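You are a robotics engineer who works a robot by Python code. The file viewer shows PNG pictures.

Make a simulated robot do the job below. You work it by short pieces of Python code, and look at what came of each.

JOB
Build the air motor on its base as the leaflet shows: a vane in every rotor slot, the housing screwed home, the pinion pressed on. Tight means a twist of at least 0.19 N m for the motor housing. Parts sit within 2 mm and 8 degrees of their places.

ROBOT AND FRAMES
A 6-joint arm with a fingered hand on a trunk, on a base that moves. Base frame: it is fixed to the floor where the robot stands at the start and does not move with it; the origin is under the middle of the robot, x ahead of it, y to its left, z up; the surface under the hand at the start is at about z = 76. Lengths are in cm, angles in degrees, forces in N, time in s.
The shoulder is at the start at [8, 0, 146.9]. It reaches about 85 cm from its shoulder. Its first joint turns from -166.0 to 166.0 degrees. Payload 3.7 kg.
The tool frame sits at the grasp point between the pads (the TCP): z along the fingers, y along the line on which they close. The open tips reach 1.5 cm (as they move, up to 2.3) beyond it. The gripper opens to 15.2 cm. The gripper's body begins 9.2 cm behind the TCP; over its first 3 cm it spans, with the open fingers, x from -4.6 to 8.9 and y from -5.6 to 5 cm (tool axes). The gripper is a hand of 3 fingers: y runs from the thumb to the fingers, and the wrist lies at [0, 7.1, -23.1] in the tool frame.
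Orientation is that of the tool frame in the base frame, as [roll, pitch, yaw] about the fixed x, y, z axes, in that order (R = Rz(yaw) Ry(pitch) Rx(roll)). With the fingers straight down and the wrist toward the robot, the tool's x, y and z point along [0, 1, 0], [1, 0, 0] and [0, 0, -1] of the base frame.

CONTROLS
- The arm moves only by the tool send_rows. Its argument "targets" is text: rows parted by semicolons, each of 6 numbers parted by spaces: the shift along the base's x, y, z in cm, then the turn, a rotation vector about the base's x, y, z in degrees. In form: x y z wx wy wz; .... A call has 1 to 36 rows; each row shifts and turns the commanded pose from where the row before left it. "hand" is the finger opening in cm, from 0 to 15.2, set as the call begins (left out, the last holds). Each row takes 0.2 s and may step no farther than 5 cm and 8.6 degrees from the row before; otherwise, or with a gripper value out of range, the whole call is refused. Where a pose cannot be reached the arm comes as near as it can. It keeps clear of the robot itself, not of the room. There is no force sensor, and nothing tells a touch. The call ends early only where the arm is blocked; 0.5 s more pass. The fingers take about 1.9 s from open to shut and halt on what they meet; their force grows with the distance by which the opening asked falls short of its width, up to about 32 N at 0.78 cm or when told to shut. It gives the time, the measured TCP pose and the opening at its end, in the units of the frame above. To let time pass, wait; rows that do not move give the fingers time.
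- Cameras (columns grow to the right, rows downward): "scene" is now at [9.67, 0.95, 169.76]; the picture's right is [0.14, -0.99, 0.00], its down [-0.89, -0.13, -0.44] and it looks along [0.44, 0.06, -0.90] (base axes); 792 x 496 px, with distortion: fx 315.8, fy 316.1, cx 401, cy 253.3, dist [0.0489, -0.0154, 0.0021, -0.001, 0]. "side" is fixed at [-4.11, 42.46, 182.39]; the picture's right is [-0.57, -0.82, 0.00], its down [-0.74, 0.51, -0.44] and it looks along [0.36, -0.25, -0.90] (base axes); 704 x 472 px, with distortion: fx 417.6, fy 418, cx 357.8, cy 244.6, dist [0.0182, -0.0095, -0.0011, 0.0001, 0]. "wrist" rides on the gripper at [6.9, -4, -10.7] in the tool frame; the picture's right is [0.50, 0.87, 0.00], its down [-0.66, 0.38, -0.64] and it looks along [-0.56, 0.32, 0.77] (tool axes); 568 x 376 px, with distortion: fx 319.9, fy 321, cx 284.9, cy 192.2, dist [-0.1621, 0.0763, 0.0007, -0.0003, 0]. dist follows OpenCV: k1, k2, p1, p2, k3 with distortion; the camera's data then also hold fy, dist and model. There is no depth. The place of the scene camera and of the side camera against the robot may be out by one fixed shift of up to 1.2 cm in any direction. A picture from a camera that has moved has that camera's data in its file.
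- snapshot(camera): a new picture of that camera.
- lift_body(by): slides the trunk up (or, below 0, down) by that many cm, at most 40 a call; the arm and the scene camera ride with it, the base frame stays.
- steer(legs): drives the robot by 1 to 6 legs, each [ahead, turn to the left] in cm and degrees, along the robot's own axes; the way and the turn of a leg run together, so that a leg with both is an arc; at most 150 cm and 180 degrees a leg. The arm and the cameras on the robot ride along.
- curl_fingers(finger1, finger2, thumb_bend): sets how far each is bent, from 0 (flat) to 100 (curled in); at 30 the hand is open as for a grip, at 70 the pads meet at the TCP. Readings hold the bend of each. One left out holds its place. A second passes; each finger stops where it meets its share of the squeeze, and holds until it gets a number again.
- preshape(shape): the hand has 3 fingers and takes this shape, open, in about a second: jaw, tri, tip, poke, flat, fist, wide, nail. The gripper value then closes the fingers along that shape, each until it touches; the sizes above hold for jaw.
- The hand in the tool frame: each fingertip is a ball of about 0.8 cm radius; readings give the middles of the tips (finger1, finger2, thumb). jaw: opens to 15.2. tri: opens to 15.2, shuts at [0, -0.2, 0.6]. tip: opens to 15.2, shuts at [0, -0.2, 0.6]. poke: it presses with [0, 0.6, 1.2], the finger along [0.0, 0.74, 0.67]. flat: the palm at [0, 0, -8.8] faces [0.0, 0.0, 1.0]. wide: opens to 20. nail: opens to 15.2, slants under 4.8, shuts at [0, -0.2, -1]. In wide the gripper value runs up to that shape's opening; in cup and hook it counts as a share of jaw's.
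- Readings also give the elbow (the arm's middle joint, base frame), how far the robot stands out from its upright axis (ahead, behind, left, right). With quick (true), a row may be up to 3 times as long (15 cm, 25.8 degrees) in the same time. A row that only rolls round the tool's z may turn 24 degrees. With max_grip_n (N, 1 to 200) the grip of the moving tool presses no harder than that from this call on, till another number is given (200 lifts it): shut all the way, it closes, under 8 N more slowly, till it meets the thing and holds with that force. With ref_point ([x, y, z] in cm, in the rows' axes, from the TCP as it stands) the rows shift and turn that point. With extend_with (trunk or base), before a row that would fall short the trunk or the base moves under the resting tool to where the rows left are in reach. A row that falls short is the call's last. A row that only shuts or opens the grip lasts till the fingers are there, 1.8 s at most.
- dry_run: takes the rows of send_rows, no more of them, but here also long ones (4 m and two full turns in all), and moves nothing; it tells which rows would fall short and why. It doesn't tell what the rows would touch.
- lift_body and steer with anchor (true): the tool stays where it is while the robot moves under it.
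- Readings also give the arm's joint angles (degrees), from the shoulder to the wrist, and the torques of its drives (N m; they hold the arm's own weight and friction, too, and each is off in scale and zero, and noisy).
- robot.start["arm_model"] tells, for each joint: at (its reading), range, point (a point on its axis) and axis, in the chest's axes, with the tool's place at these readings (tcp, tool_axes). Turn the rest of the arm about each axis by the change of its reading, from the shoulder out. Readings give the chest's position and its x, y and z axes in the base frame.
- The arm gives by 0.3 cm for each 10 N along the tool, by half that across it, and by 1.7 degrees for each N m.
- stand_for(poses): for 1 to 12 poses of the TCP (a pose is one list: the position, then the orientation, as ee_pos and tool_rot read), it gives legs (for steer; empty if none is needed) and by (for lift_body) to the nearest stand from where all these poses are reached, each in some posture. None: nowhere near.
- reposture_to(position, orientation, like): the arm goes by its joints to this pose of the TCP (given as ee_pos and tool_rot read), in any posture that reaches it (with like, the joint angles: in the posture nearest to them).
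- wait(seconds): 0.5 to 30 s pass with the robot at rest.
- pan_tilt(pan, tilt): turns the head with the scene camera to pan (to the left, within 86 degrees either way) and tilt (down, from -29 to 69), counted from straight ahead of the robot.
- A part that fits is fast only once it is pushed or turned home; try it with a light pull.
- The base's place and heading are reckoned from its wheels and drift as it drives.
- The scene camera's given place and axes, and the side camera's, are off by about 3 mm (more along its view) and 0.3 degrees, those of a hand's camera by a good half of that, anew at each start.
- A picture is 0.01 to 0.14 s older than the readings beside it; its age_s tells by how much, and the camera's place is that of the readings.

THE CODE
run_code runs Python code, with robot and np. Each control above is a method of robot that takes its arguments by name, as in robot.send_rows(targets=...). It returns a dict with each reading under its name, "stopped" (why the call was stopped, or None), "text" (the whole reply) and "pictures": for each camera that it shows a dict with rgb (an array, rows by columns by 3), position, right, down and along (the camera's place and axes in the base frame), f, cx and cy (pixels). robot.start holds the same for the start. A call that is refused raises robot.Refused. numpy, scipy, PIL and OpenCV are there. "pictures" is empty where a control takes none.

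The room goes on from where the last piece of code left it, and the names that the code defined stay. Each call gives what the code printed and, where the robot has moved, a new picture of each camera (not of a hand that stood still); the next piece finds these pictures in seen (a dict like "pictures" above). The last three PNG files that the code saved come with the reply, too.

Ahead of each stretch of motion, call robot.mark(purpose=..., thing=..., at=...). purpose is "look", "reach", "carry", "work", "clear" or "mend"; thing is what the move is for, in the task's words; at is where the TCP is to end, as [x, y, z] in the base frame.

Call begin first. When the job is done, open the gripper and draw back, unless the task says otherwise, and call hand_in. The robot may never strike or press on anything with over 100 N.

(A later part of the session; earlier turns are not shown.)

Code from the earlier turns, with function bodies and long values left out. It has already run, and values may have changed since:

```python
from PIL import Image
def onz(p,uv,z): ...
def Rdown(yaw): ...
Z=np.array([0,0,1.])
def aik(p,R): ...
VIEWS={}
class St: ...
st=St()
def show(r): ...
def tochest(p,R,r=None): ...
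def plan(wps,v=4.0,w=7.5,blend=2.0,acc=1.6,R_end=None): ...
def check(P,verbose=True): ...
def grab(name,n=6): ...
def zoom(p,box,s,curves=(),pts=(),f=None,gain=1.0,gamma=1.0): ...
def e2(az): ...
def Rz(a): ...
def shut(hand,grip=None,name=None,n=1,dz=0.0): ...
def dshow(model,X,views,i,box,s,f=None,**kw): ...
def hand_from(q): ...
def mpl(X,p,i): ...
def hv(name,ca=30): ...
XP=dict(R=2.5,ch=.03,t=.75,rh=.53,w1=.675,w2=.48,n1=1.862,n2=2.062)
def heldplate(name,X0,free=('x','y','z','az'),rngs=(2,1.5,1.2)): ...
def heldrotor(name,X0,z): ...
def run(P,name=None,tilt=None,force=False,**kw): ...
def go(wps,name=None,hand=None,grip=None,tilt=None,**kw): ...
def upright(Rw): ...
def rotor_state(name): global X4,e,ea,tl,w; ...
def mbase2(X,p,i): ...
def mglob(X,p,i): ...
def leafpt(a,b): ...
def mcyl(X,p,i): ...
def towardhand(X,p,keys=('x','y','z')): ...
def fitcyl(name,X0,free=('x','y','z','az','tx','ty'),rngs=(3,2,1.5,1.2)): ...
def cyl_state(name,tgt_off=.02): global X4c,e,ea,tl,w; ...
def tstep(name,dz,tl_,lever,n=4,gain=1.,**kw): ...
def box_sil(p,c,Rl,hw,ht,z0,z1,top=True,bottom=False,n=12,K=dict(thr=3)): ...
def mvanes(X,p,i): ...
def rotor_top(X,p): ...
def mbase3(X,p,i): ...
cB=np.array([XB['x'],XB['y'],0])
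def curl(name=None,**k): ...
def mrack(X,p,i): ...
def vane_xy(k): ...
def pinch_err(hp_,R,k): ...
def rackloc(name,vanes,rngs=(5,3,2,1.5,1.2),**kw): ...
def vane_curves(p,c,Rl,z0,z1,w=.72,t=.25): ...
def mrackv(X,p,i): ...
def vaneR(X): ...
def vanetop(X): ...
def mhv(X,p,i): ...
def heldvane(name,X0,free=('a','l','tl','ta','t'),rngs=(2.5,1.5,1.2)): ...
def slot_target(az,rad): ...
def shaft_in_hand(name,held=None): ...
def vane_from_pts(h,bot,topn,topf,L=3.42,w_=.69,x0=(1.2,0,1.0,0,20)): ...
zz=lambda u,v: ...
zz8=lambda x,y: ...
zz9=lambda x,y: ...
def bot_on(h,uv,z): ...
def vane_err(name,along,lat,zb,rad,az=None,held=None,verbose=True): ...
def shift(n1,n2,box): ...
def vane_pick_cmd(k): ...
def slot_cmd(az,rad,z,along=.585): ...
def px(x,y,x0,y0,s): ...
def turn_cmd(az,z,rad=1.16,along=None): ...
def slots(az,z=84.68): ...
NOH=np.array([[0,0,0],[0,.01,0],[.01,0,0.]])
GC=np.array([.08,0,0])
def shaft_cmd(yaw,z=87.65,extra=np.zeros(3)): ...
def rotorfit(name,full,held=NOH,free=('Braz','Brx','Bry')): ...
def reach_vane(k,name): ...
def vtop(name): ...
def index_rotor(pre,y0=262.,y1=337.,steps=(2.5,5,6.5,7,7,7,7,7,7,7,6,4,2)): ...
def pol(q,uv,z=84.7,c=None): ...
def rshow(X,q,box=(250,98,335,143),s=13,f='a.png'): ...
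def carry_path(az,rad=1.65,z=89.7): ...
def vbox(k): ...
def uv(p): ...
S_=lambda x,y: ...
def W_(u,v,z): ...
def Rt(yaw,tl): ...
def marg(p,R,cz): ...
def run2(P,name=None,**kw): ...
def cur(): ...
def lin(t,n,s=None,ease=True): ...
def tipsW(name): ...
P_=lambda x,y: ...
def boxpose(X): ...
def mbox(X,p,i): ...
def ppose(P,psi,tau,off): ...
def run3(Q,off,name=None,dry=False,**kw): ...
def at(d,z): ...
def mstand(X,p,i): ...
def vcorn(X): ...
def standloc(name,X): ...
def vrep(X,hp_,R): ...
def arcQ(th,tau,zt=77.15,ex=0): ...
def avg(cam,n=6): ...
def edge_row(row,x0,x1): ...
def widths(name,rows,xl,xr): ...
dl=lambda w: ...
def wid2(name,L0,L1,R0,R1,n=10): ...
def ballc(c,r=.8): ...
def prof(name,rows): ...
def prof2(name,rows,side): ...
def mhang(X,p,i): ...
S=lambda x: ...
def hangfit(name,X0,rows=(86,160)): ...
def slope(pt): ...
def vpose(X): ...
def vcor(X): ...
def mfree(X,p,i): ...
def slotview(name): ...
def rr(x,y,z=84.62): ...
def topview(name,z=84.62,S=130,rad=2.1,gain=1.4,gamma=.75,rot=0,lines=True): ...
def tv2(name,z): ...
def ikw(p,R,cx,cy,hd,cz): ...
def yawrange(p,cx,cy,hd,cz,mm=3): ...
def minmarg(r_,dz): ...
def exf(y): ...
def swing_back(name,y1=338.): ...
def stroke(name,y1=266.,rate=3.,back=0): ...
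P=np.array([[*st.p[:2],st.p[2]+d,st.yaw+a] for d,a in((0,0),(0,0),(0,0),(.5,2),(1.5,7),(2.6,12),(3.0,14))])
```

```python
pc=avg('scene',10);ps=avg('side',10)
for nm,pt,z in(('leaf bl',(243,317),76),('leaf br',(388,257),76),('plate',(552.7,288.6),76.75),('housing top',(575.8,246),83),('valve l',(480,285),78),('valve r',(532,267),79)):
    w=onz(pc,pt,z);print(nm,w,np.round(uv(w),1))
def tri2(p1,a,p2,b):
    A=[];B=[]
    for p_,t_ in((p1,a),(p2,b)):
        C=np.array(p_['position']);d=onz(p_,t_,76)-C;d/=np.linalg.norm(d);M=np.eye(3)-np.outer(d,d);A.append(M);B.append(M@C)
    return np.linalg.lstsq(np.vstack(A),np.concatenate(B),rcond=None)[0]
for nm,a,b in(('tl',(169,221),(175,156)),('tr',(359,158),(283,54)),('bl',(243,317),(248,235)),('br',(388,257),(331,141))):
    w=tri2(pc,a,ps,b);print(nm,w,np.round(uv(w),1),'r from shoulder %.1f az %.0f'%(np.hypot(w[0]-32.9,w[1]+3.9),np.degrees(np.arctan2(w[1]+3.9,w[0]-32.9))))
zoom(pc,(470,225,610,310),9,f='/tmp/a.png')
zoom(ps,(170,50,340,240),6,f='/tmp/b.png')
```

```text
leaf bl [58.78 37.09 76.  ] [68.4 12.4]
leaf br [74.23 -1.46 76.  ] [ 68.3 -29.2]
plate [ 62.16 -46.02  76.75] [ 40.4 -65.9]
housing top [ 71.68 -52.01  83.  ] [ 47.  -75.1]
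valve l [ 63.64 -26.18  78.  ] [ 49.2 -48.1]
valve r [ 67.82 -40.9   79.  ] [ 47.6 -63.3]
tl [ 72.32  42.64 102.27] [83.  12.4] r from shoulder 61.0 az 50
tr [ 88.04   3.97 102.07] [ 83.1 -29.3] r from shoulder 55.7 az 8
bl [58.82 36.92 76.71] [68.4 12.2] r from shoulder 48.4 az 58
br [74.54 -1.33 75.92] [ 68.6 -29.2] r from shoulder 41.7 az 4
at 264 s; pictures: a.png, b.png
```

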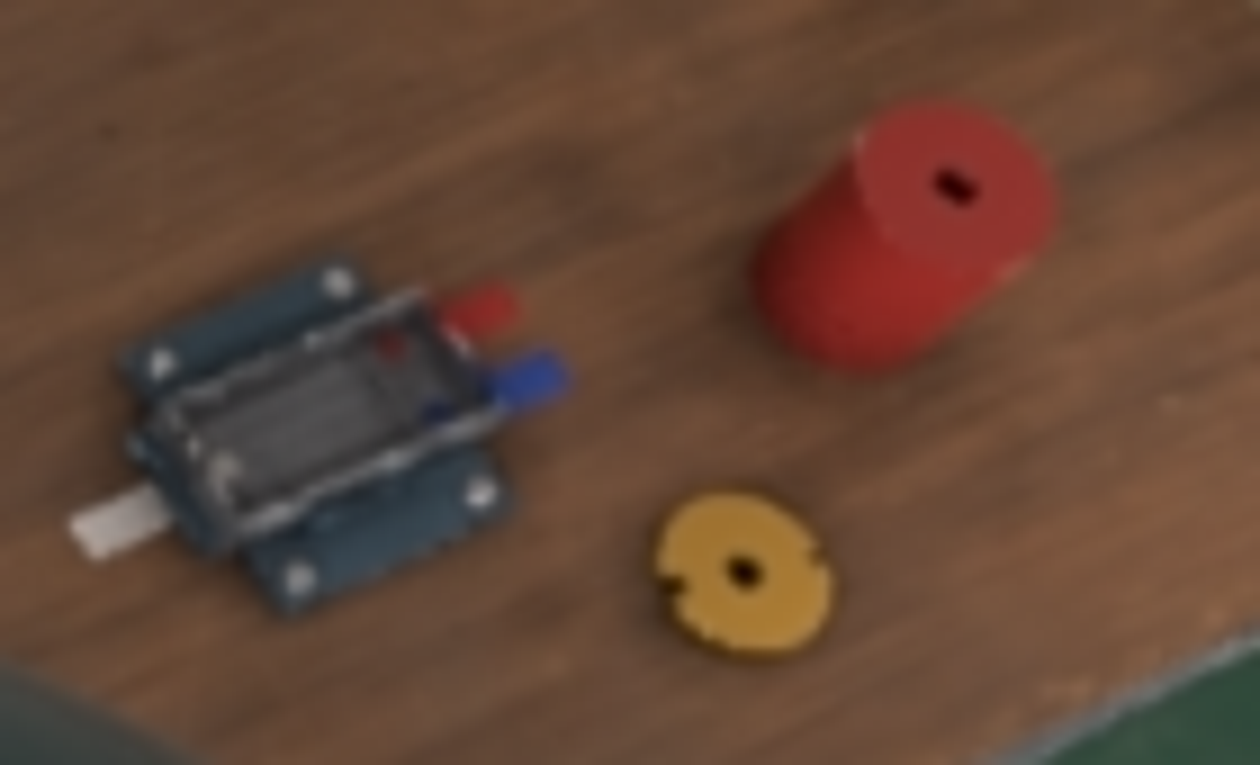

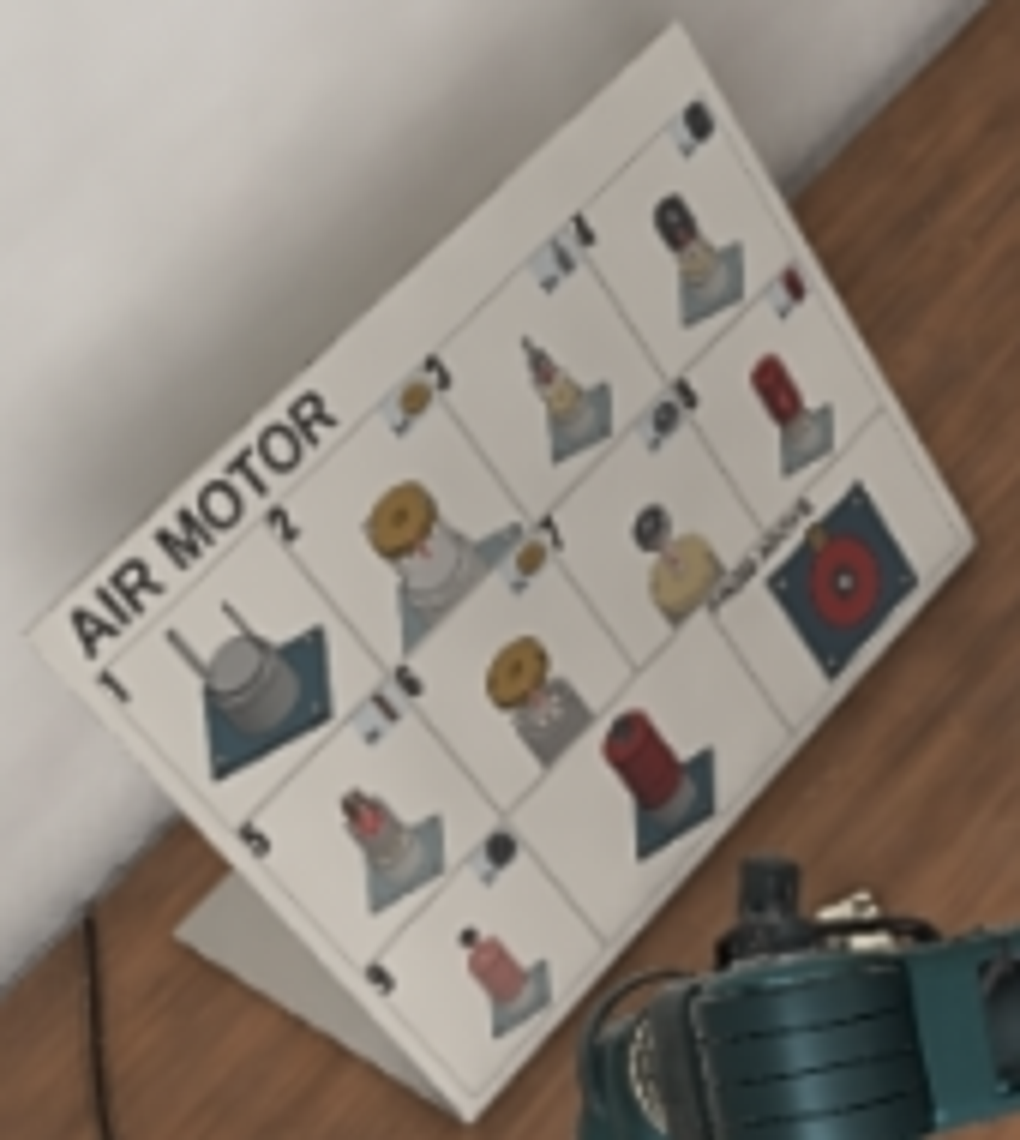

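```python
SHW=np.array([32.87,-3.87,0])
def pol(r_,az,z,yaw): return (*(SHW+r_*e2(az)[0])[:2],z,yaw)
pB=onz(pc,(552.7,288.6),76.75)+[-.55,-.5,0]
n1=onz(pc,px(672,583,470,225,9),76.75);n2=onz(pc,px(820,556,470,225,9),76.75);print('notch az',np.degrees(np.arctan2(*(n1-n2)[1::-1])),pB)
t=pB-Rz(157)@GC;t[2]=82.0
W=[pol(35,70,93.5,277),pol(35.5,50,94,258),pol(36,28,94,236),pol(38,5,94,214),pol(42,-18,93.5,192),pol(47,-38,91.5,172),(t[0]-.3,t[1]+1.5,87.5,158),(t[0],t[1],t[2],157)]
P=plan(W,v=4.7,w=8,blend=4,acc=1.3);print(len(P));print(check(P))
print([round(aik(*tochest(np.array([t[0],t[1],z]),Rdown(157)))[1],1) for z in(82,80,78)])
robot.mark(purpose='reach',thing='second end plate',at=[round(float(t[0]),1),round(float(t[1]),1),78.0])
r=run(P);grab('B1',8)
```

```text
notch az 98.0622823702772 [ 61.61 -46.52  76.75]
25
rows 25 min margin 5.2 at 3 end q [  37.87   34.16    0.     52.96  -37.59  -71.43 -108.57]
5.200543929402073
[np.float64(28.0), np.float64(19.2), np.float64(9.9)]
rows 25 min margin 5.2 at 3 end q [  37.87   34.16    0.     52.96  -37.59  -71.43 -108.57]
t 269.7 stop None ee [61.33, -46.71, 81.92] [179.8, 0.0, 157.1] w 6.84 | cmd [ 61.68 -46.55  82.  ] 157.0
  q [38.4, 33.8, 0.0, 53.6, -37.1, -71.3, -109.3] tq [-0.23, 12.55, -0.4, 2.81, -0.65, 0.39, 0.01] tips [[3.7, 2.16, 0.6], [-3.71, 2.08, 0.57], [-0.07, -4.21, 0.6]] bend [52.0, 52.0, 52.0] chest [25.0, -2.36, 136.13] [24.69, -2.33, -10.8]
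at 270 s; pictures: scene, wrist, side
```

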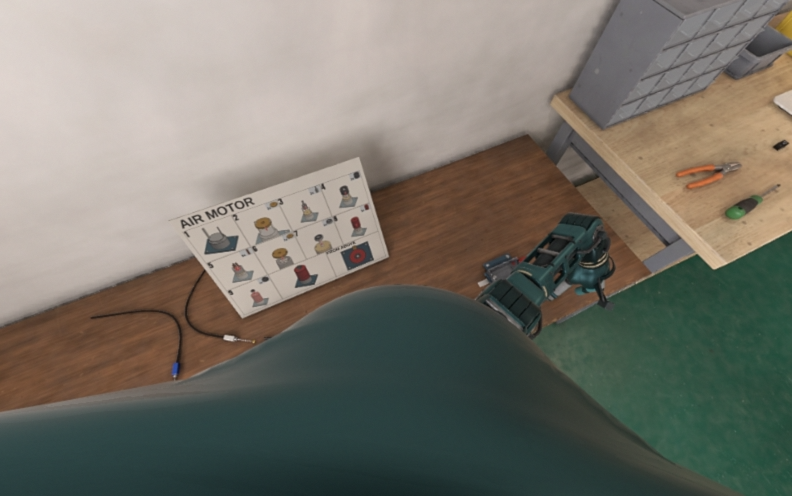

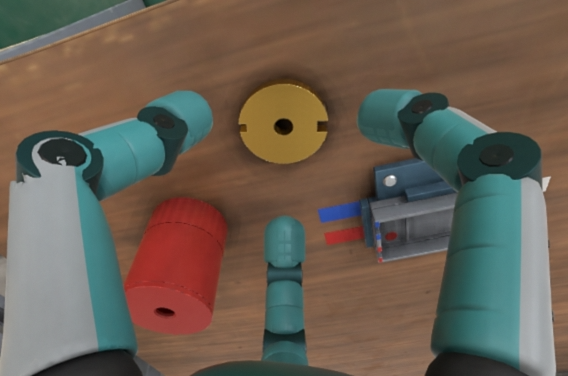

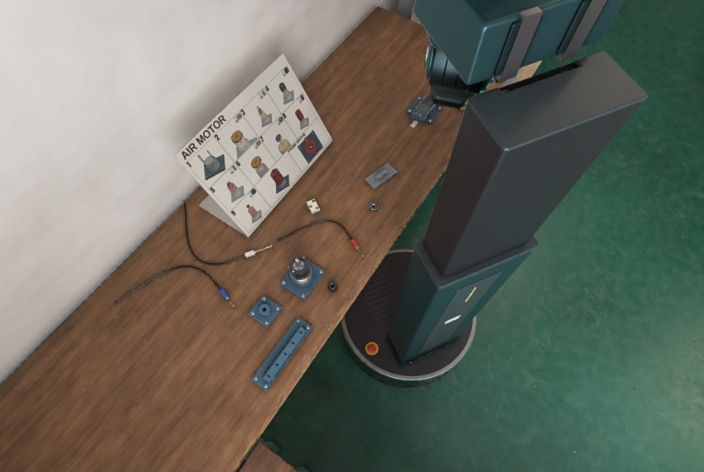

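```python
h=hv('B1');c=onz(h,(283.5,126.5),-5.15);print(c)
XBp=heldplate('B1',dict(x=c[0],y=c[1],z=-5.15,az=-60),rngs=(4,3,2,1.5,1.2))
dshow(mpl,dict(XP,**XBp),[h],0,(225,70,345,175),8,f='/tmp/a.png',gain=1.3,gamma=.8)
zoom(VIEWS['B1'],(115,185,245,345),6,f='/tmp/b.png',gain=1.3,gamma=.8)
ee=np.array(st.r['ee_pos']);print('plate top z by ee',ee[2]+XBp['z'])
```

```text
[-0.52 -0.21 -5.15]
n 113 med 0.081 x=-0.570(0.015) y=-0.207(0.009) z=-5.232(0.028) az=-58.785(0.235)
plate top z by ee 76.68827988222905
at 270 s; pictures: a.png, b.png
```

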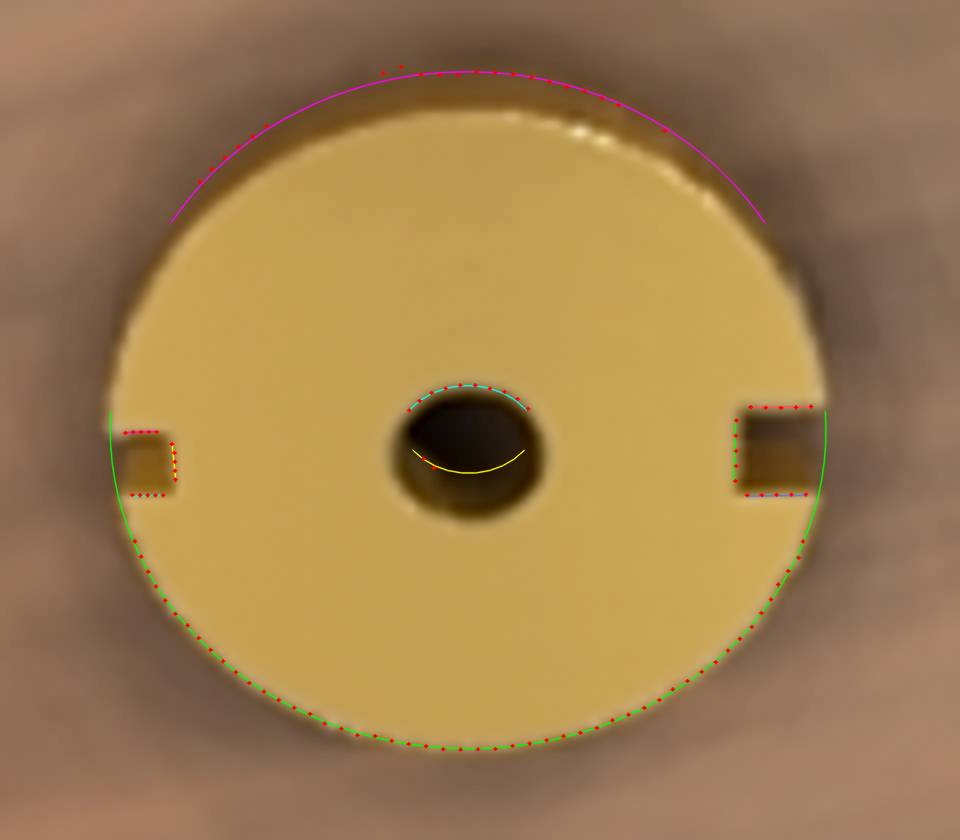

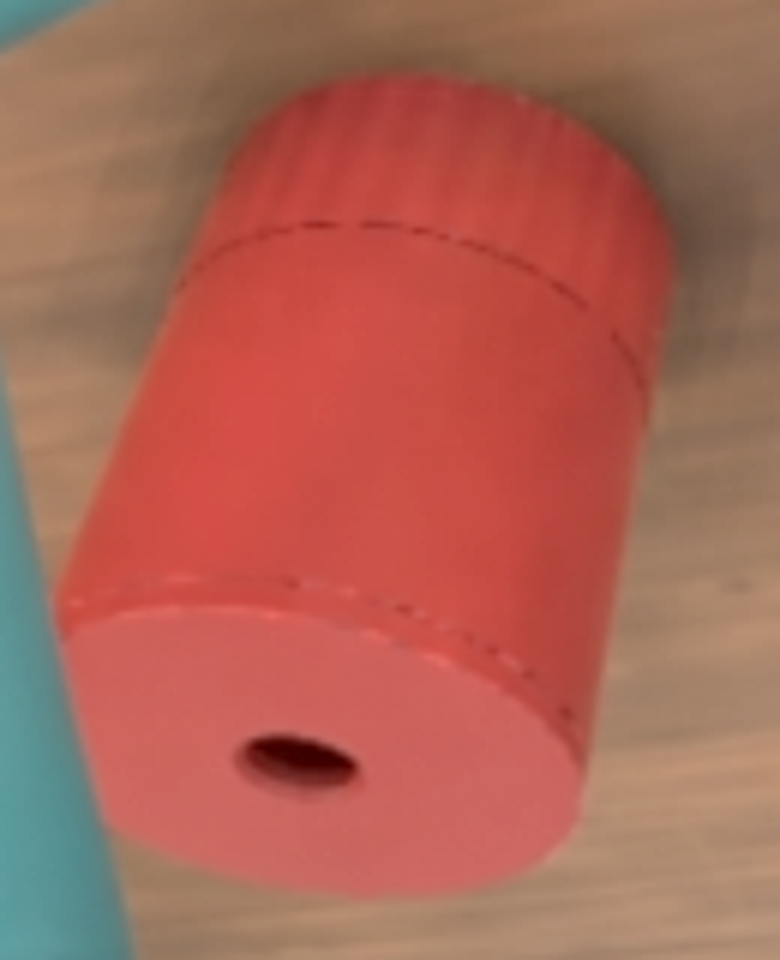

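```python
d=Rz(st.yaw)@(np.array([XBp['x'],XBp['y'],0])-GC)
t=st.p+d+Z*(XBp['z']+1.15);print(t)
s=np.r_[st.p,st.yaw];T=np.r_[t,157.5]
P=np.array([np.r_[(s+(T-s)*min(1,f*1.6))[:2],(s+(T-s)*f)[2],(s+(T-s)*f)[3]] for f in(.15,.45,.75,.93,1)])
r=run(P);grab('B2',8)
XBp=heldplate('B2',dict(x=.08,y=0,z=-1.15,az=-59.3),rngs=(5,3,2,1.5,1.2))
dshow(mpl,dict(XP,**XBp),[hv('B2')],0,(205,80,365,210),6,f='/tmp/a.png',gain=1.3,gamma=.8)
```

```text
[ 62.36 -46.61  77.92]
rows 5 min margin 6.8 at 4 end q [ 37.32  39.78   0.    32.81 -41.8  -60.24 -98.36]
t 271.2 stop None ee [61.88, -46.8, 77.82] [179.8, 0.0, 157.0] w 6.84 | cmd [ 62.36 -46.61  77.92] 157.5
  q [37.8, 39.6, 0.0, 33.5, -41.3, -60.6, -98.9] tq [-0.49, 13.32, -0.34, 2.51, -0.64, 0.26, 0.01] tips [[3.7, 2.16, 0.6], [-3.71, 2.08, 0.57], [-0.07, -4.21, 0.6]] bend [52.0, 52.0, 52.0] chest [24.96, -2.35, 135.99] [24.69, -2.33, -10.8]
n 131 med 0.129 x=0.137(0.009) y=-0.077(0.008) z=-1.107(0.016) az=-58.550(0.254)
at 271 s; pictures: scene, wrist, side, a.png
```

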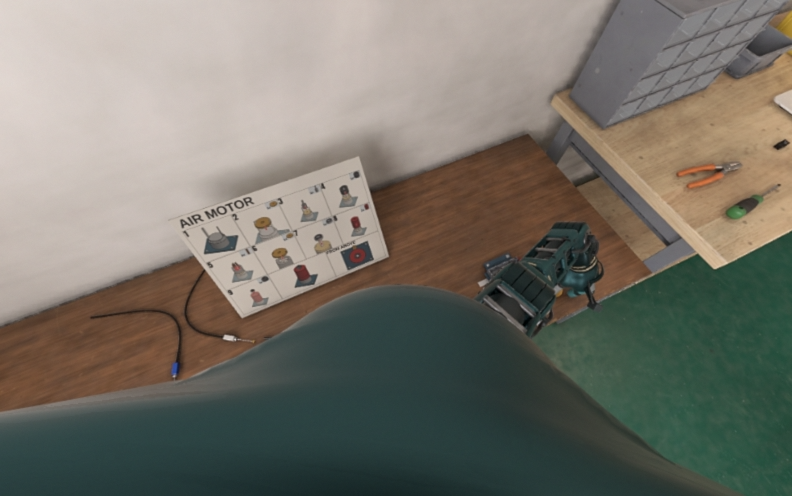

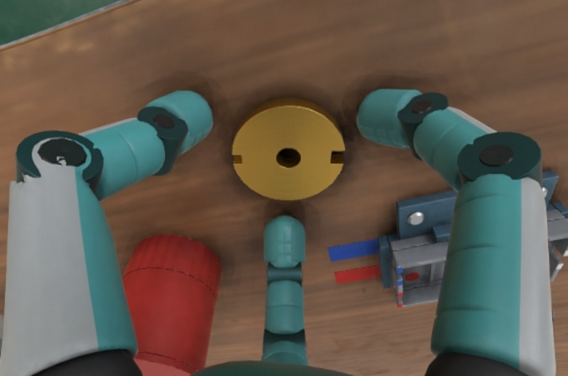

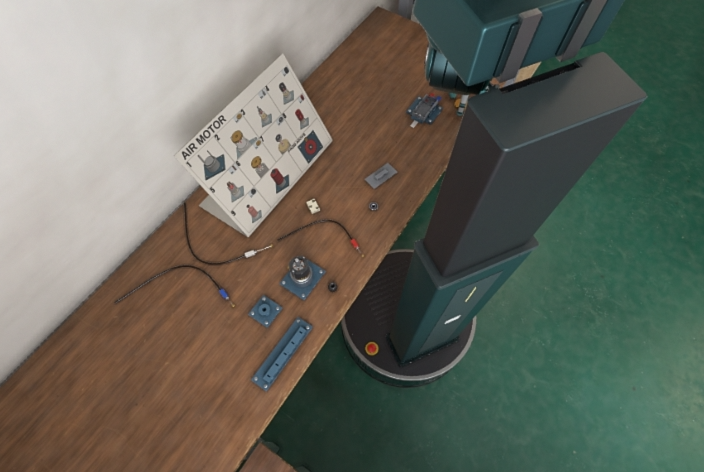

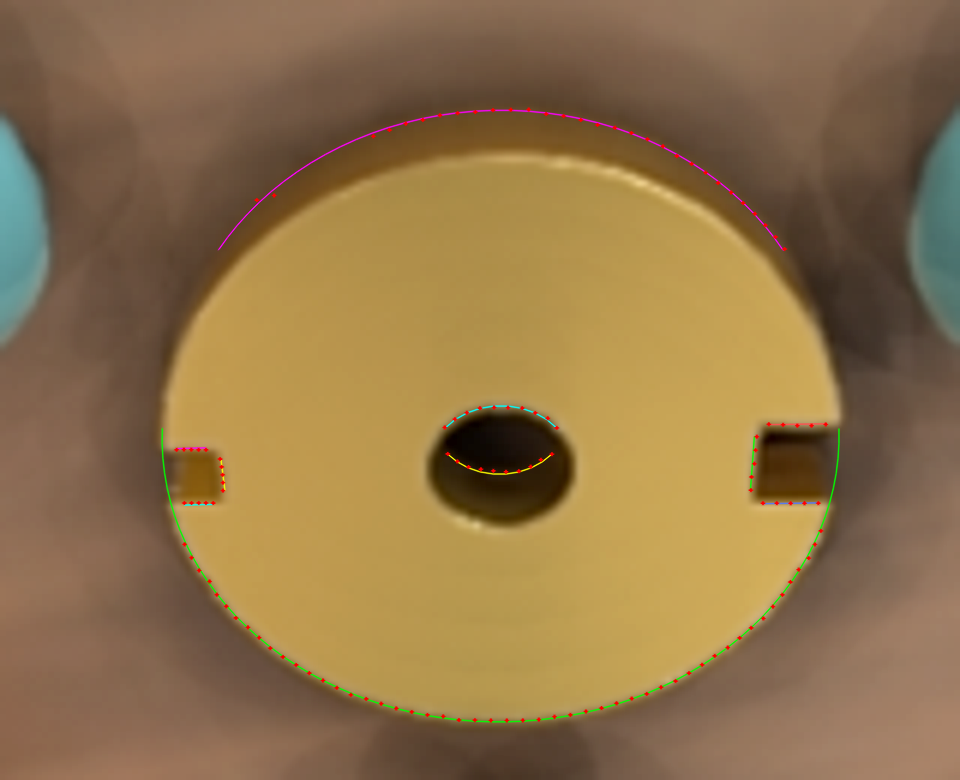

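```python
r=shut(2.5,12,None)
P=np.array([[*st.p[:2],st.p[2]+d,st.yaw] for d in(0,.1,.25,.45,.8,1.25,1.5)])
robot.mark(purpose='carry',thing='second end plate',at=[38.9,30.3,86.9])
r=run(P);grab('B3',8)
XBp=heldplate('B3',dict(x=.08,y=0,z=-1.3,az=-58.5,tx=0,ty=0),free=('x','y','z','az','tx','ty'),rngs=(5,3,2,1.5,1.2))
_=dshow(mpl,dict(XP,**XBp),[hv('B3')],0,(205,80,365,210),6,f='/tmp/a.png',gain=1.3,gamma=.8)
```

```text
rows 1 min margin 7.2 at 0 end q [ 37.29  39.65   0.    33.42 -41.63 -60.61 -98.71]
t 272.5 stop None ee [62.1, -46.78, 78.11] [179.8, 0.0, 157.1] w 3.77 | cmd [ 62.36 -46.61  77.92] 157.5
  q [37.8, 39.6, 0.0, 34.0, -41.1, -61.0, -99.4] tq [-0.02, 11.33, -0.52, 1.84, -0.21, 0.37, 0.02] tips [[2.45, 1.38, 0.52], [-2.39, 1.28, 0.48], [-0.03, -2.22, 0.55]] bend [60.0, 61.0, 61.0] chest [25.0, -2.18, 135.95] [24.69, -2.33, -10.8]
rows 7 min margin 6.7 at 0 end q [  37.46   37.61    0.     40.91  -39.74  -64.69 -102.89]
t 274.4 stop None ee [62.02, -46.72, 79.23] [179.8, 0.0, 157.1] w 3.54 | cmd [ 62.36 -46.61  79.42] 157.5
  q [37.8, 37.3, 0.0, 41.5, -39.3, -65.0, -103.2] tq [-0.06, 13.07, -0.34, 2.78, -0.59, 0.31, -0.03] tips [[2.45, 1.38, 0.52], [-2.21, 1.34, 0.58], [-0.03, -2.22, 0.55]] bend [60.0, 61.0, 62.0] chest [24.97, -2.36, 135.93] [24.69, -2.33, -10.8]
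n 75 med 0.165 x=-0.139(0.024) y=-0.264(0.020) z=-1.654(0.053) az=-54.397(1.058) tx=4.092(0.457) ty=-3.519(0.662)
at 274 s; pictures: scene, wrist, side, a.png
```

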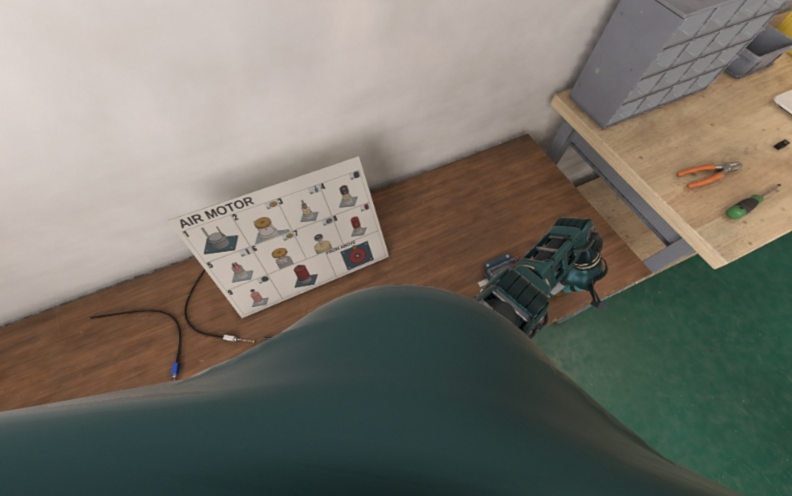

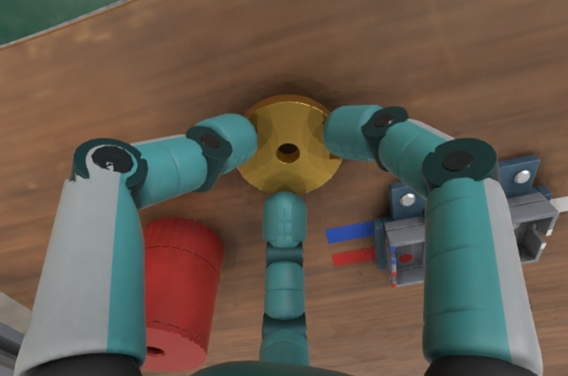

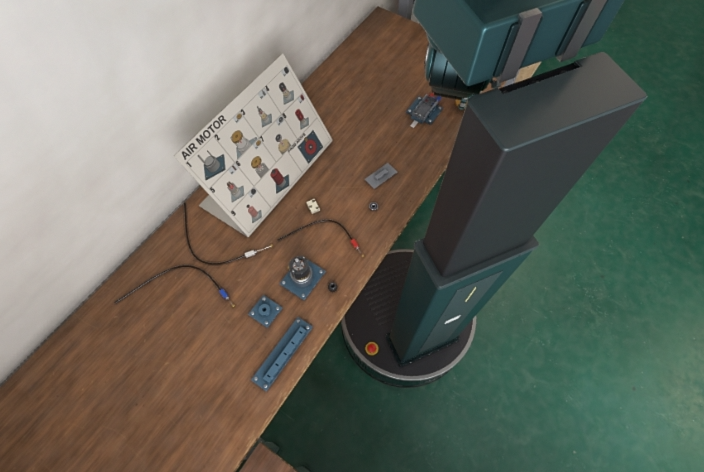

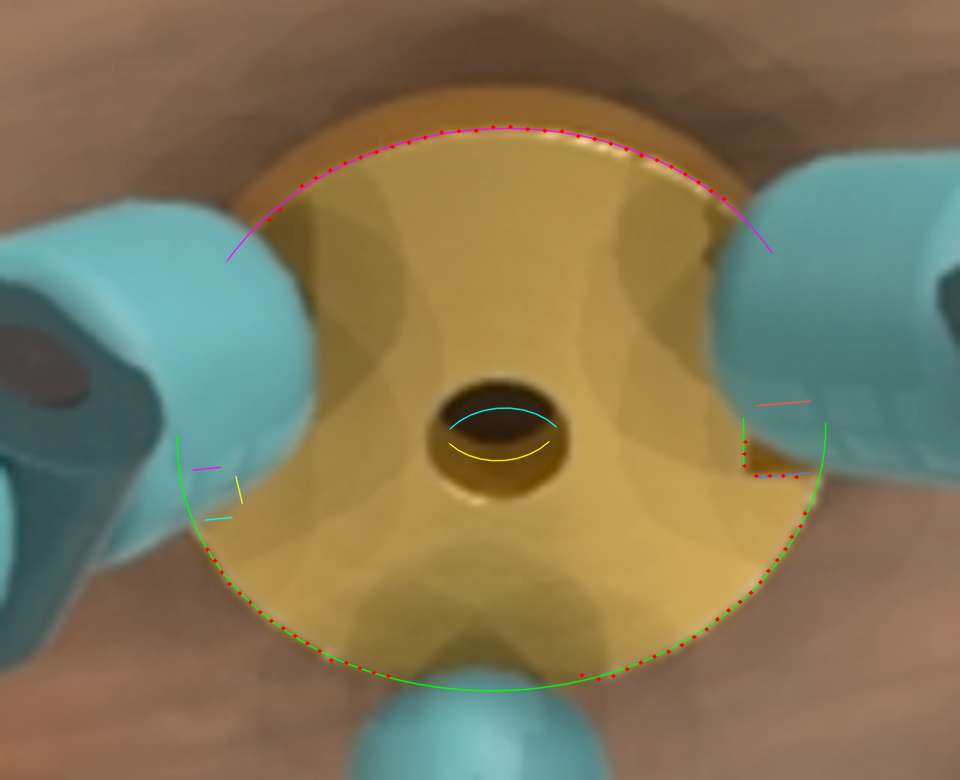

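```python
h=hv('B3');c=onz(h,px(498,438,205,80,6),-1.45);print(c)
XBp=heldplate('B3',dict(x=c[0],y=c[1],z=-1.45,az=-58.5,tx=0,ty=0),free=('x','y','z','az','tx','ty'),rngs=(2.5,2,1.5,1.2))
_=dshow(mpl,dict(XP,**XBp),[hv('B3')],0,(205,80,365,210),6,f='/tmp/a.png',gain=1.3,gamma=.8)
```

```text
[ 0.17 -0.04 -1.45]
n 98 med 0.078 x=0.165(0.014) y=-0.047(0.010) z=-1.423(0.032) az=-59.343(0.739) tx=0.870(0.424) ty=0.172(0.483)
at 274 s; pictures: a.png
```

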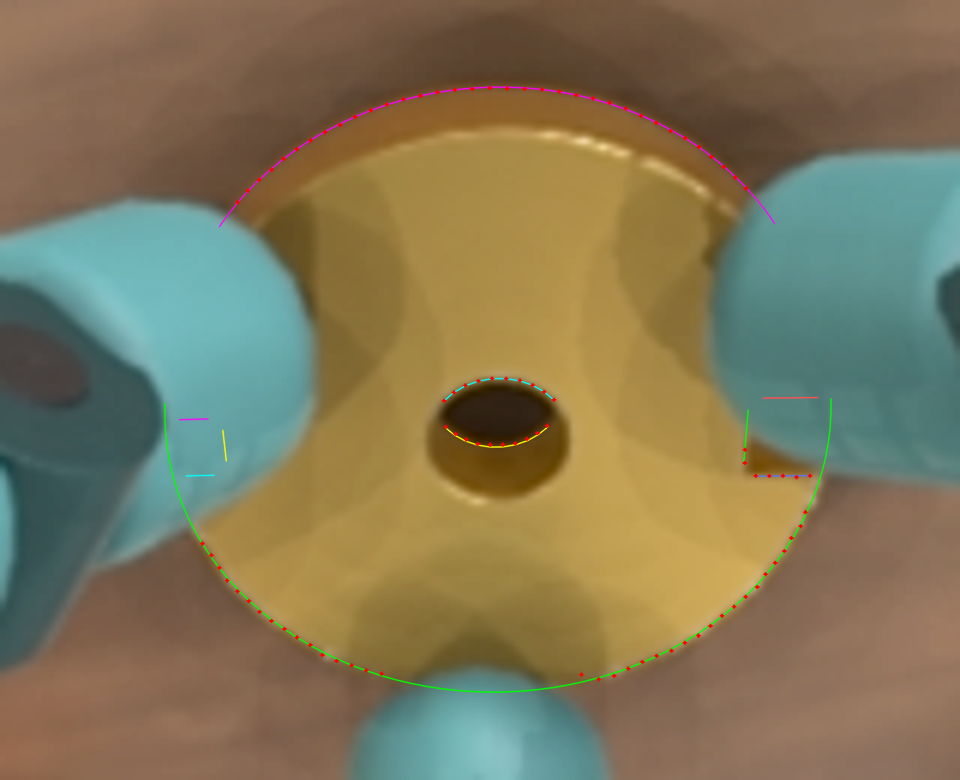

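```python
st.r=robot.wait(seconds=1.0);show(st.r);grab('B4',8)
X2=heldplate('B4',XBp,free=('x','y','z','az','tx','ty'))
```

```text
t 275.4 stop None ee [62.16, -46.71, 79.32] [179.8, 0.0, 157.1] w 3.52 | cmd [ 62.36 -46.61  79.42] 157.5
  q [37.8, 37.5, 0.0, 41.3, -39.4, -64.9, -103.0] tq [-0.21, 13.05, -0.53, 2.96, -0.63, 0.23, -0.02] tips [[2.45, 1.38, 0.52], [-2.21, 1.34, 0.58], [-0.03, -2.22, 0.55]] bend [60.0, 61.0, 62.0] chest [24.97, -2.36, 135.93] [24.69, -2.33, -10.8]
n 97 med 0.102 x=0.164(0.014) y=-0.045(0.011) z=-1.424(0.032) az=-59.464(0.764) tx=0.674(0.418) ty=0.220(0.492)
at 275 s; pictures: scene, wrist, side
```

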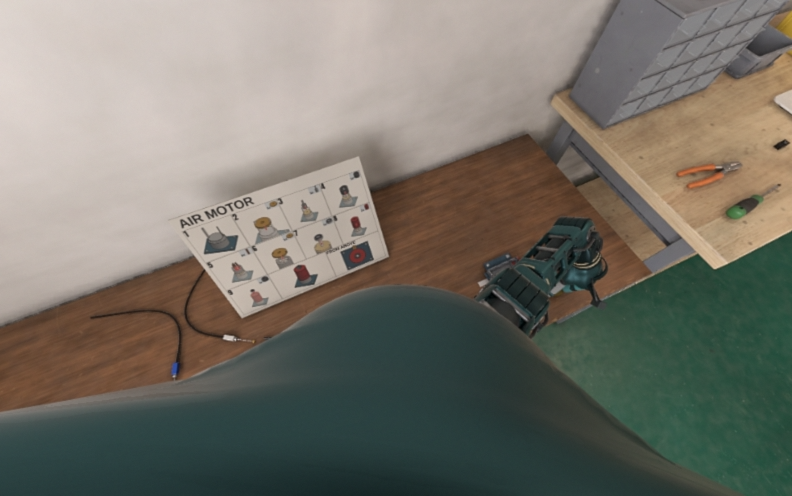

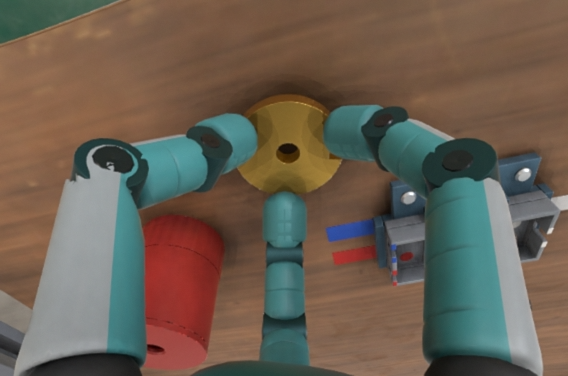

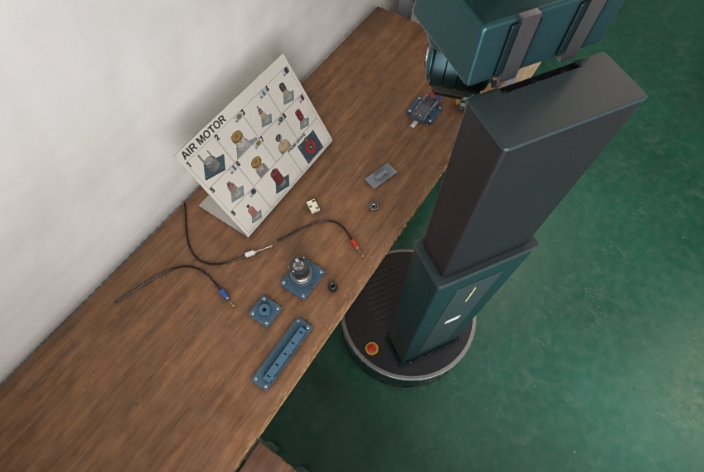

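```python
for z in(91,90.3,87):
    print(z,[(y,round(ikw([*cB[:2],z],Rdown(y),24.9,-2.3,-10.8,148.1)[1],1)) for y in(53,113,171,233,293)])
def after(legs,x=24.69,y=-2.33,h=-10.8):
    for a,t in legs:
        n=20
        for i in range(n): x+=a/n*np.cos(np.radians(h+t*(i+.5)/n));y+=a/n*np.sin(np.radians(h+t*(i+.5)/n))
        h+=t
    return x,y,h
for legs in([[0,-50]],[[6,-35]],[[10,-30]],[[12,-20]],[[0,-60],[8,0],[0,60]],[[0,-70],[7,70]],[[0,-90],[8,80]],[[-9,60],[0,-60]],[[-10,45],[8,-75]]):
    x,y,h=after(legs);x+=.2;sh=np.array([x,y,0])+8*e2(h)[0];d=cB-sh
    print(legs,'centre uv',np.round(uv(np.array([x,y,0])),1),'r %.1f rel %.0f'%(np.hypot(*d[:2]),np.degrees(np.arctan2(d[1],d[0]))-h),[[round(ikw([*cB[:2],z],Rdown(171),x,y,h,cz)[1],1) for z in(91,90.3,87)] for cz in(146,148.1)],'housing r %.1f'%np.hypot(71.2-sh[0],-52.5-sh[1]))
print(robot.stand_for(poses=[[38.93,30.28,91,180,0,171],[38.93,30.28,87,180,0,171]])['text'])
```

```text
91 [(53, np.float64(29.2)), (113, np.float64(-3.0)), (171, np.float64(-15.1)), (233, np.float64(-0.2)), (293, np.float64(33.3))]
90.3 [(53, np.float64(30.4)), (113, np.float64(-1.6)), (171, np.float64(-13.5)), (233, np.float64(1.1)), (293, np.float64(34.5))]
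87 [(53, np.float64(36.1)), (113, np.float64(5.1)), (171, np.float64(-5.0)), (233, np.float64(7.6)), (293, np.float64(40.3))]
[[0, -50]] centre uv [ 22.2 -11.5] r 40.9 rel 136 [[np.float64(-9.9), np.float64(-8.0), np.float64(3.7)], [np.float64(-3.7), np.float64(-1.3), -99]] housing r 60.5
[[6, -35]] centre uv [ 26. -16.] r 41.3 rel 131 [[np.float64(-9.0), np.float64(-6.9), np.float64(3.9)], [np.float64(-2.4), np.float64(0.2), -99]] housing r 54.7
[[10, -30]] centre uv [ 28.8 -18.8] r 42.2 rel 132 [[np.float64(-6.4), np.float64(-4.2), -99], [np.float64(1.0), np.float64(4.3), -99]] housing r 51.3
[[12, -20]] centre uv [ 31.  -19.6] r 41.1 rel 126 [[np.float64(-8.8), np.float64(-6.8), np.float64(4.9)], [np.float64(-2.5), np.float64(-0.1), -99]] housing r 50.5
[[0, -60], [8, 0], [0, 60]] centre uv [ 21.8 -19.5] r 41.8 rel 96 [[np.float64(-7.6), np.float64(-5.4), np.float64(0.4)], [np.float64(-0.5), np.float64(2.6), -99]] housing r 54.5
[[0, -70], [7, 70]] centre uv [ 24.7 -17.6] r 38.9 rel 98 [[np.float64(-13.9), np.float64(-12.2), np.float64(-2.9)], [np.float64(-8.5), np.float64(-6.5), np.float64(4.7)]] housing r 55.5
[[0, -90], [8, 80]] centre uv [ 23.1 -18.8] r 42.0 rel 107 [[np.float64(-7.1), np.float64(-4.9), -99], [np.float64(0.3), np.float64(3.5), -99]] housing r 54.0
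[[-9, 60], [0, -60]] centre uv [ 13.6 -11.1] r 39.6 rel 80 [[np.float64(-12.2), np.float64(-10.4), np.float64(-0.7)], [np.float64(-6.6), np.float64(-4.6), np.float64(4.8)]] housing r 65.3
[[-10, 45], [8, -75]] centre uv [ 19.3 -12.9] r 41.5 rel 117 [[np.float64(-8.4), np.float64(-6.3), np.float64(2.5)], [np.float64(-1.7), np.float64(1.1), -99]] housing r 60.0
legs: None
by: None
at 275 s; pictures: scene, wrist, side
```

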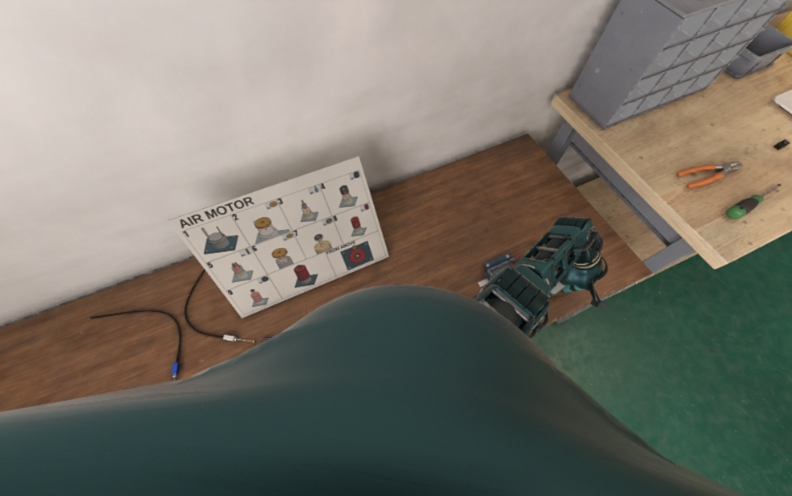

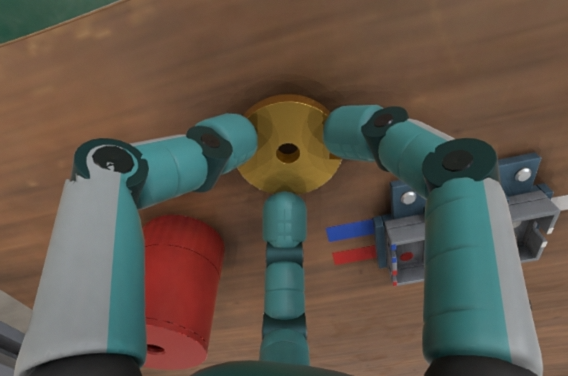

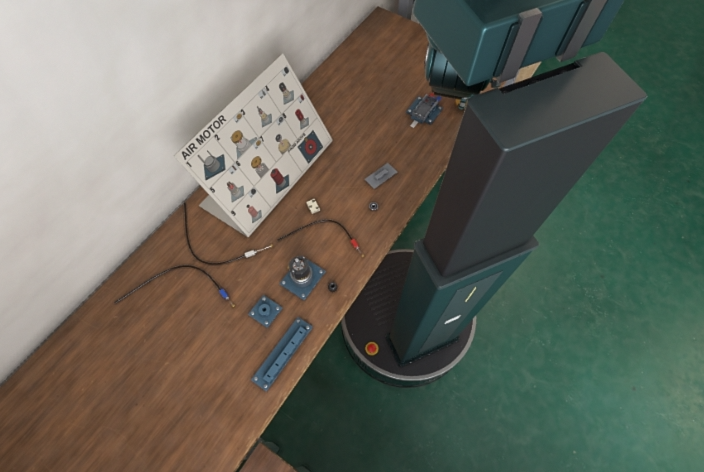

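```python
sp=W_(37.8,-57.3,0)+[.3,.15,0];print(sp,np.hypot(*(sp-SHW)[:2]))
W=[(sp[0],sp[1],79.5,88),(sp[0],sp[1],78.28,86)]
P=plan(W,v=2.5,w=7.5,blend=.6,acc=.9);print(np.round(P,1));print(check(P))
print([(y,round(aik(*tochest(np.array([*sp[:2],77.9]),Rdown(y)))[1],1)) for y in range(80,220,10)])
```

```text
[ 56.81 -38.82   0.  ] 42.362386804702396
[[ 62.2 -46.4  79.4 155.8]
 [ 61.9 -45.9  79.4 151.5]
 [ 61.3 -45.2  79.4 144.8]
 [ 60.8 -44.4  79.4 137.8]
 [ 60.2 -43.6  79.4 130.9]
 [ 59.7 -42.8  79.5 123.9]
 [ 59.1 -42.1  79.5 117. ]
 [ 58.6 -41.3  79.5 110. ]
 [ 58.  -40.5  79.5 103.1]
 [ 57.5 -39.7  79.5  96.2]
 [ 57.  -39.   79.5  89.9]
 [ 56.8 -38.8  78.7  86.7]
 [ 56.8 -38.8  78.3  86. ]]
rows 13 min margin 5.5 at 10 end q [  37.76   34.11    0.     45.19  -28.4  -107.83  -46.63]
5.535379118700121
[(80, np.float64(7.2)), (90, np.float64(9.1)), (100, np.float64(11.9)), (110, np.float64(15.5)), (120, np.float64(19.7)), (130, np.float64(24.6)), (140, np.float64(29.9)), (150, np.float64(35.4)), (160, np.float64(41.1)), (170, np.float64(46.7)), (180, np.float64(38.9)), (190, np.float64(26.7)), (200, np.float64(13.2)), (210, np.float64(-1.3))]
at 275 s; pictures: none, as the robot has not moved
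```

```python
robot.mark(purpose='mend',thing='second end plate (grip it anew, turned for its notches)',at=[round(float(sp[0]),1),round(float(sp[1]),1),78.2])
P=plan([(sp[0],sp[1],79.5,86),(sp[0],sp[1],78.26,84)],v=2.5,w=7.5,blend=.6,acc=.9)
r=run(P,'B5')
X2=heldplate('B5',XBp,free=('x','y','z','az','tx','ty'))
```

```text
rows 13 min margin 5.0 at 10 end q [  37.97   34.66    0.     44.12  -27.48 -108.19  -44.75]
t 278.3 stop None ee [56.54, -38.97, 78.2] [179.9, -0.1, 83.8] w 3.51 | cmd [ 56.81 -38.82  78.26] 84.0
  q [38.5, 34.6, 0.0, 44.1, -27.4, -107.9, -44.9] tq [0.03, 11.54, -0.45, 2.55, -0.52, -0.69, -0.07] tips [[2.45, 1.38, 0.52], [-2.21, 1.34, 0.58], [-0.03, -2.22, 0.55]] bend [60.0, 61.0, 62.0] chest [24.97, -2.35, 135.94] [24.69, -2.33, -10.8]
n 92 med 0.087 x=0.147(0.016) y=-0.054(0.011) z=-1.469(0.032) az=-59.568(0.747) tx=0.285(0.454) ty=0.397(0.479)
at 278 s; pictures: scene, wrist, side
```

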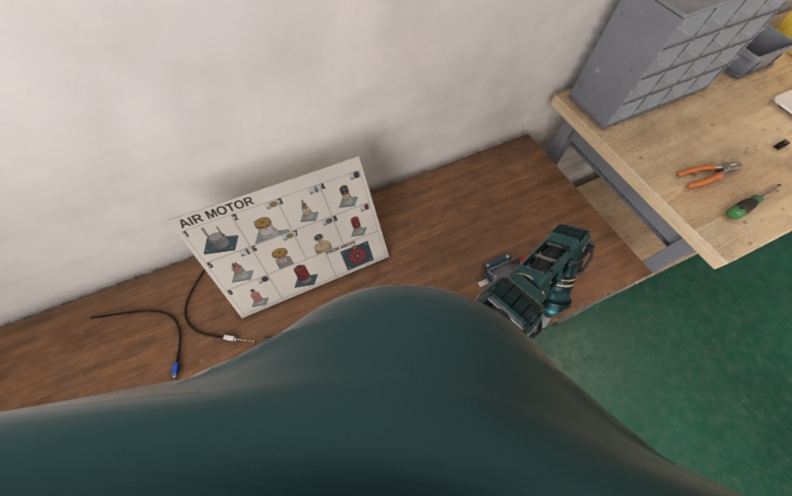

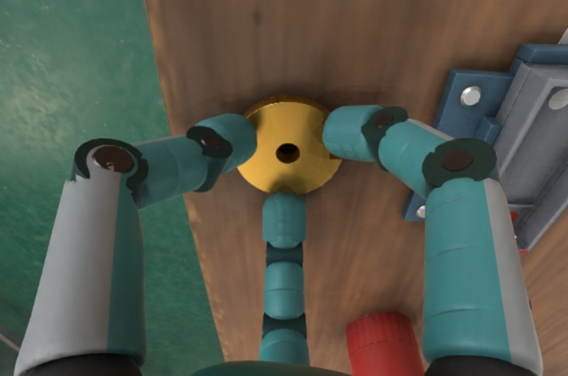

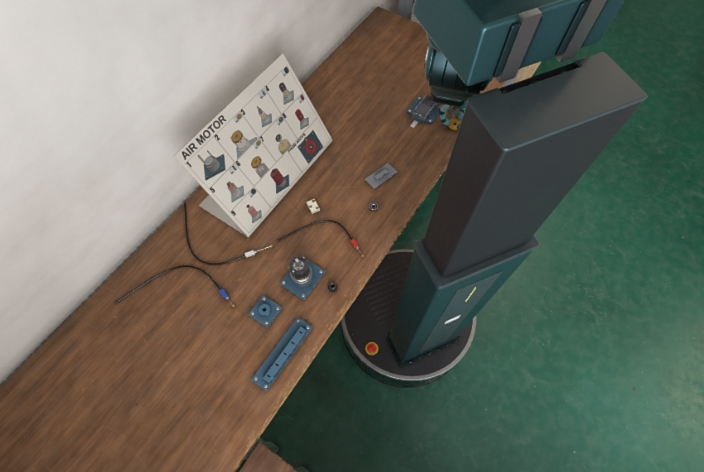

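```python
p0=st.p.copy();c=p0+Rz(84)@np.array([X2['x'],X2['y'],0]);t=c-Rz(204)@GC;t[2]=77.8
P=[[*p0,84]]*3+[[*p0,y] for y in(91,110,133,156,178,194)]+[[*(p0*.4+t*.6),201.5],[*t,204]]
r=run(np.array(P),None,hand=6.2);grab('B6',8)
XBp=heldplate('B6',dict(x=.08,y=0,z=-1.0,az=-179.5),rngs=(5,3,2,1.5,1.2))
_=dshow(mpl,dict(XP,**XBp),[hv('B6')],0,(205,80,365,210),6,f='/tmp/a.png',gain=1.3,gamma=.8)
```

```text
rows 11 min margin 6.9 at 0 end q [  42.09    9.49    0.     83.79  -10.16  -54.43 -164.1 ]
t 281.5 stop None ee [56.53, -38.69, 77.6] [179.8, -0.4, -156.2] w 6.17 | cmd [ 56.96 -38.64  77.8 ] 204.0
  q [42.5, 9.6, 0.0, 83.4, -10.3, -54.4, -164.3] tq [0.01, 8.02, -0.4, 2.97, -0.17, 0.88, -0.01] tips [[3.35, 1.99, 0.55], [-3.5, 1.96, 0.59], [-0.03, -3.95, 0.72]] bend [54.0, 53.0, 54.0] chest [24.96, -2.33, 135.94] [24.69, -2.33, -10.8]
n 132 med 0.101 x=0.233(0.010) y=0.102(0.006) z=-0.929(0.015) az=-178.956(0.178)
at 281 s; pictures: scene, wrist, side, a.png
```

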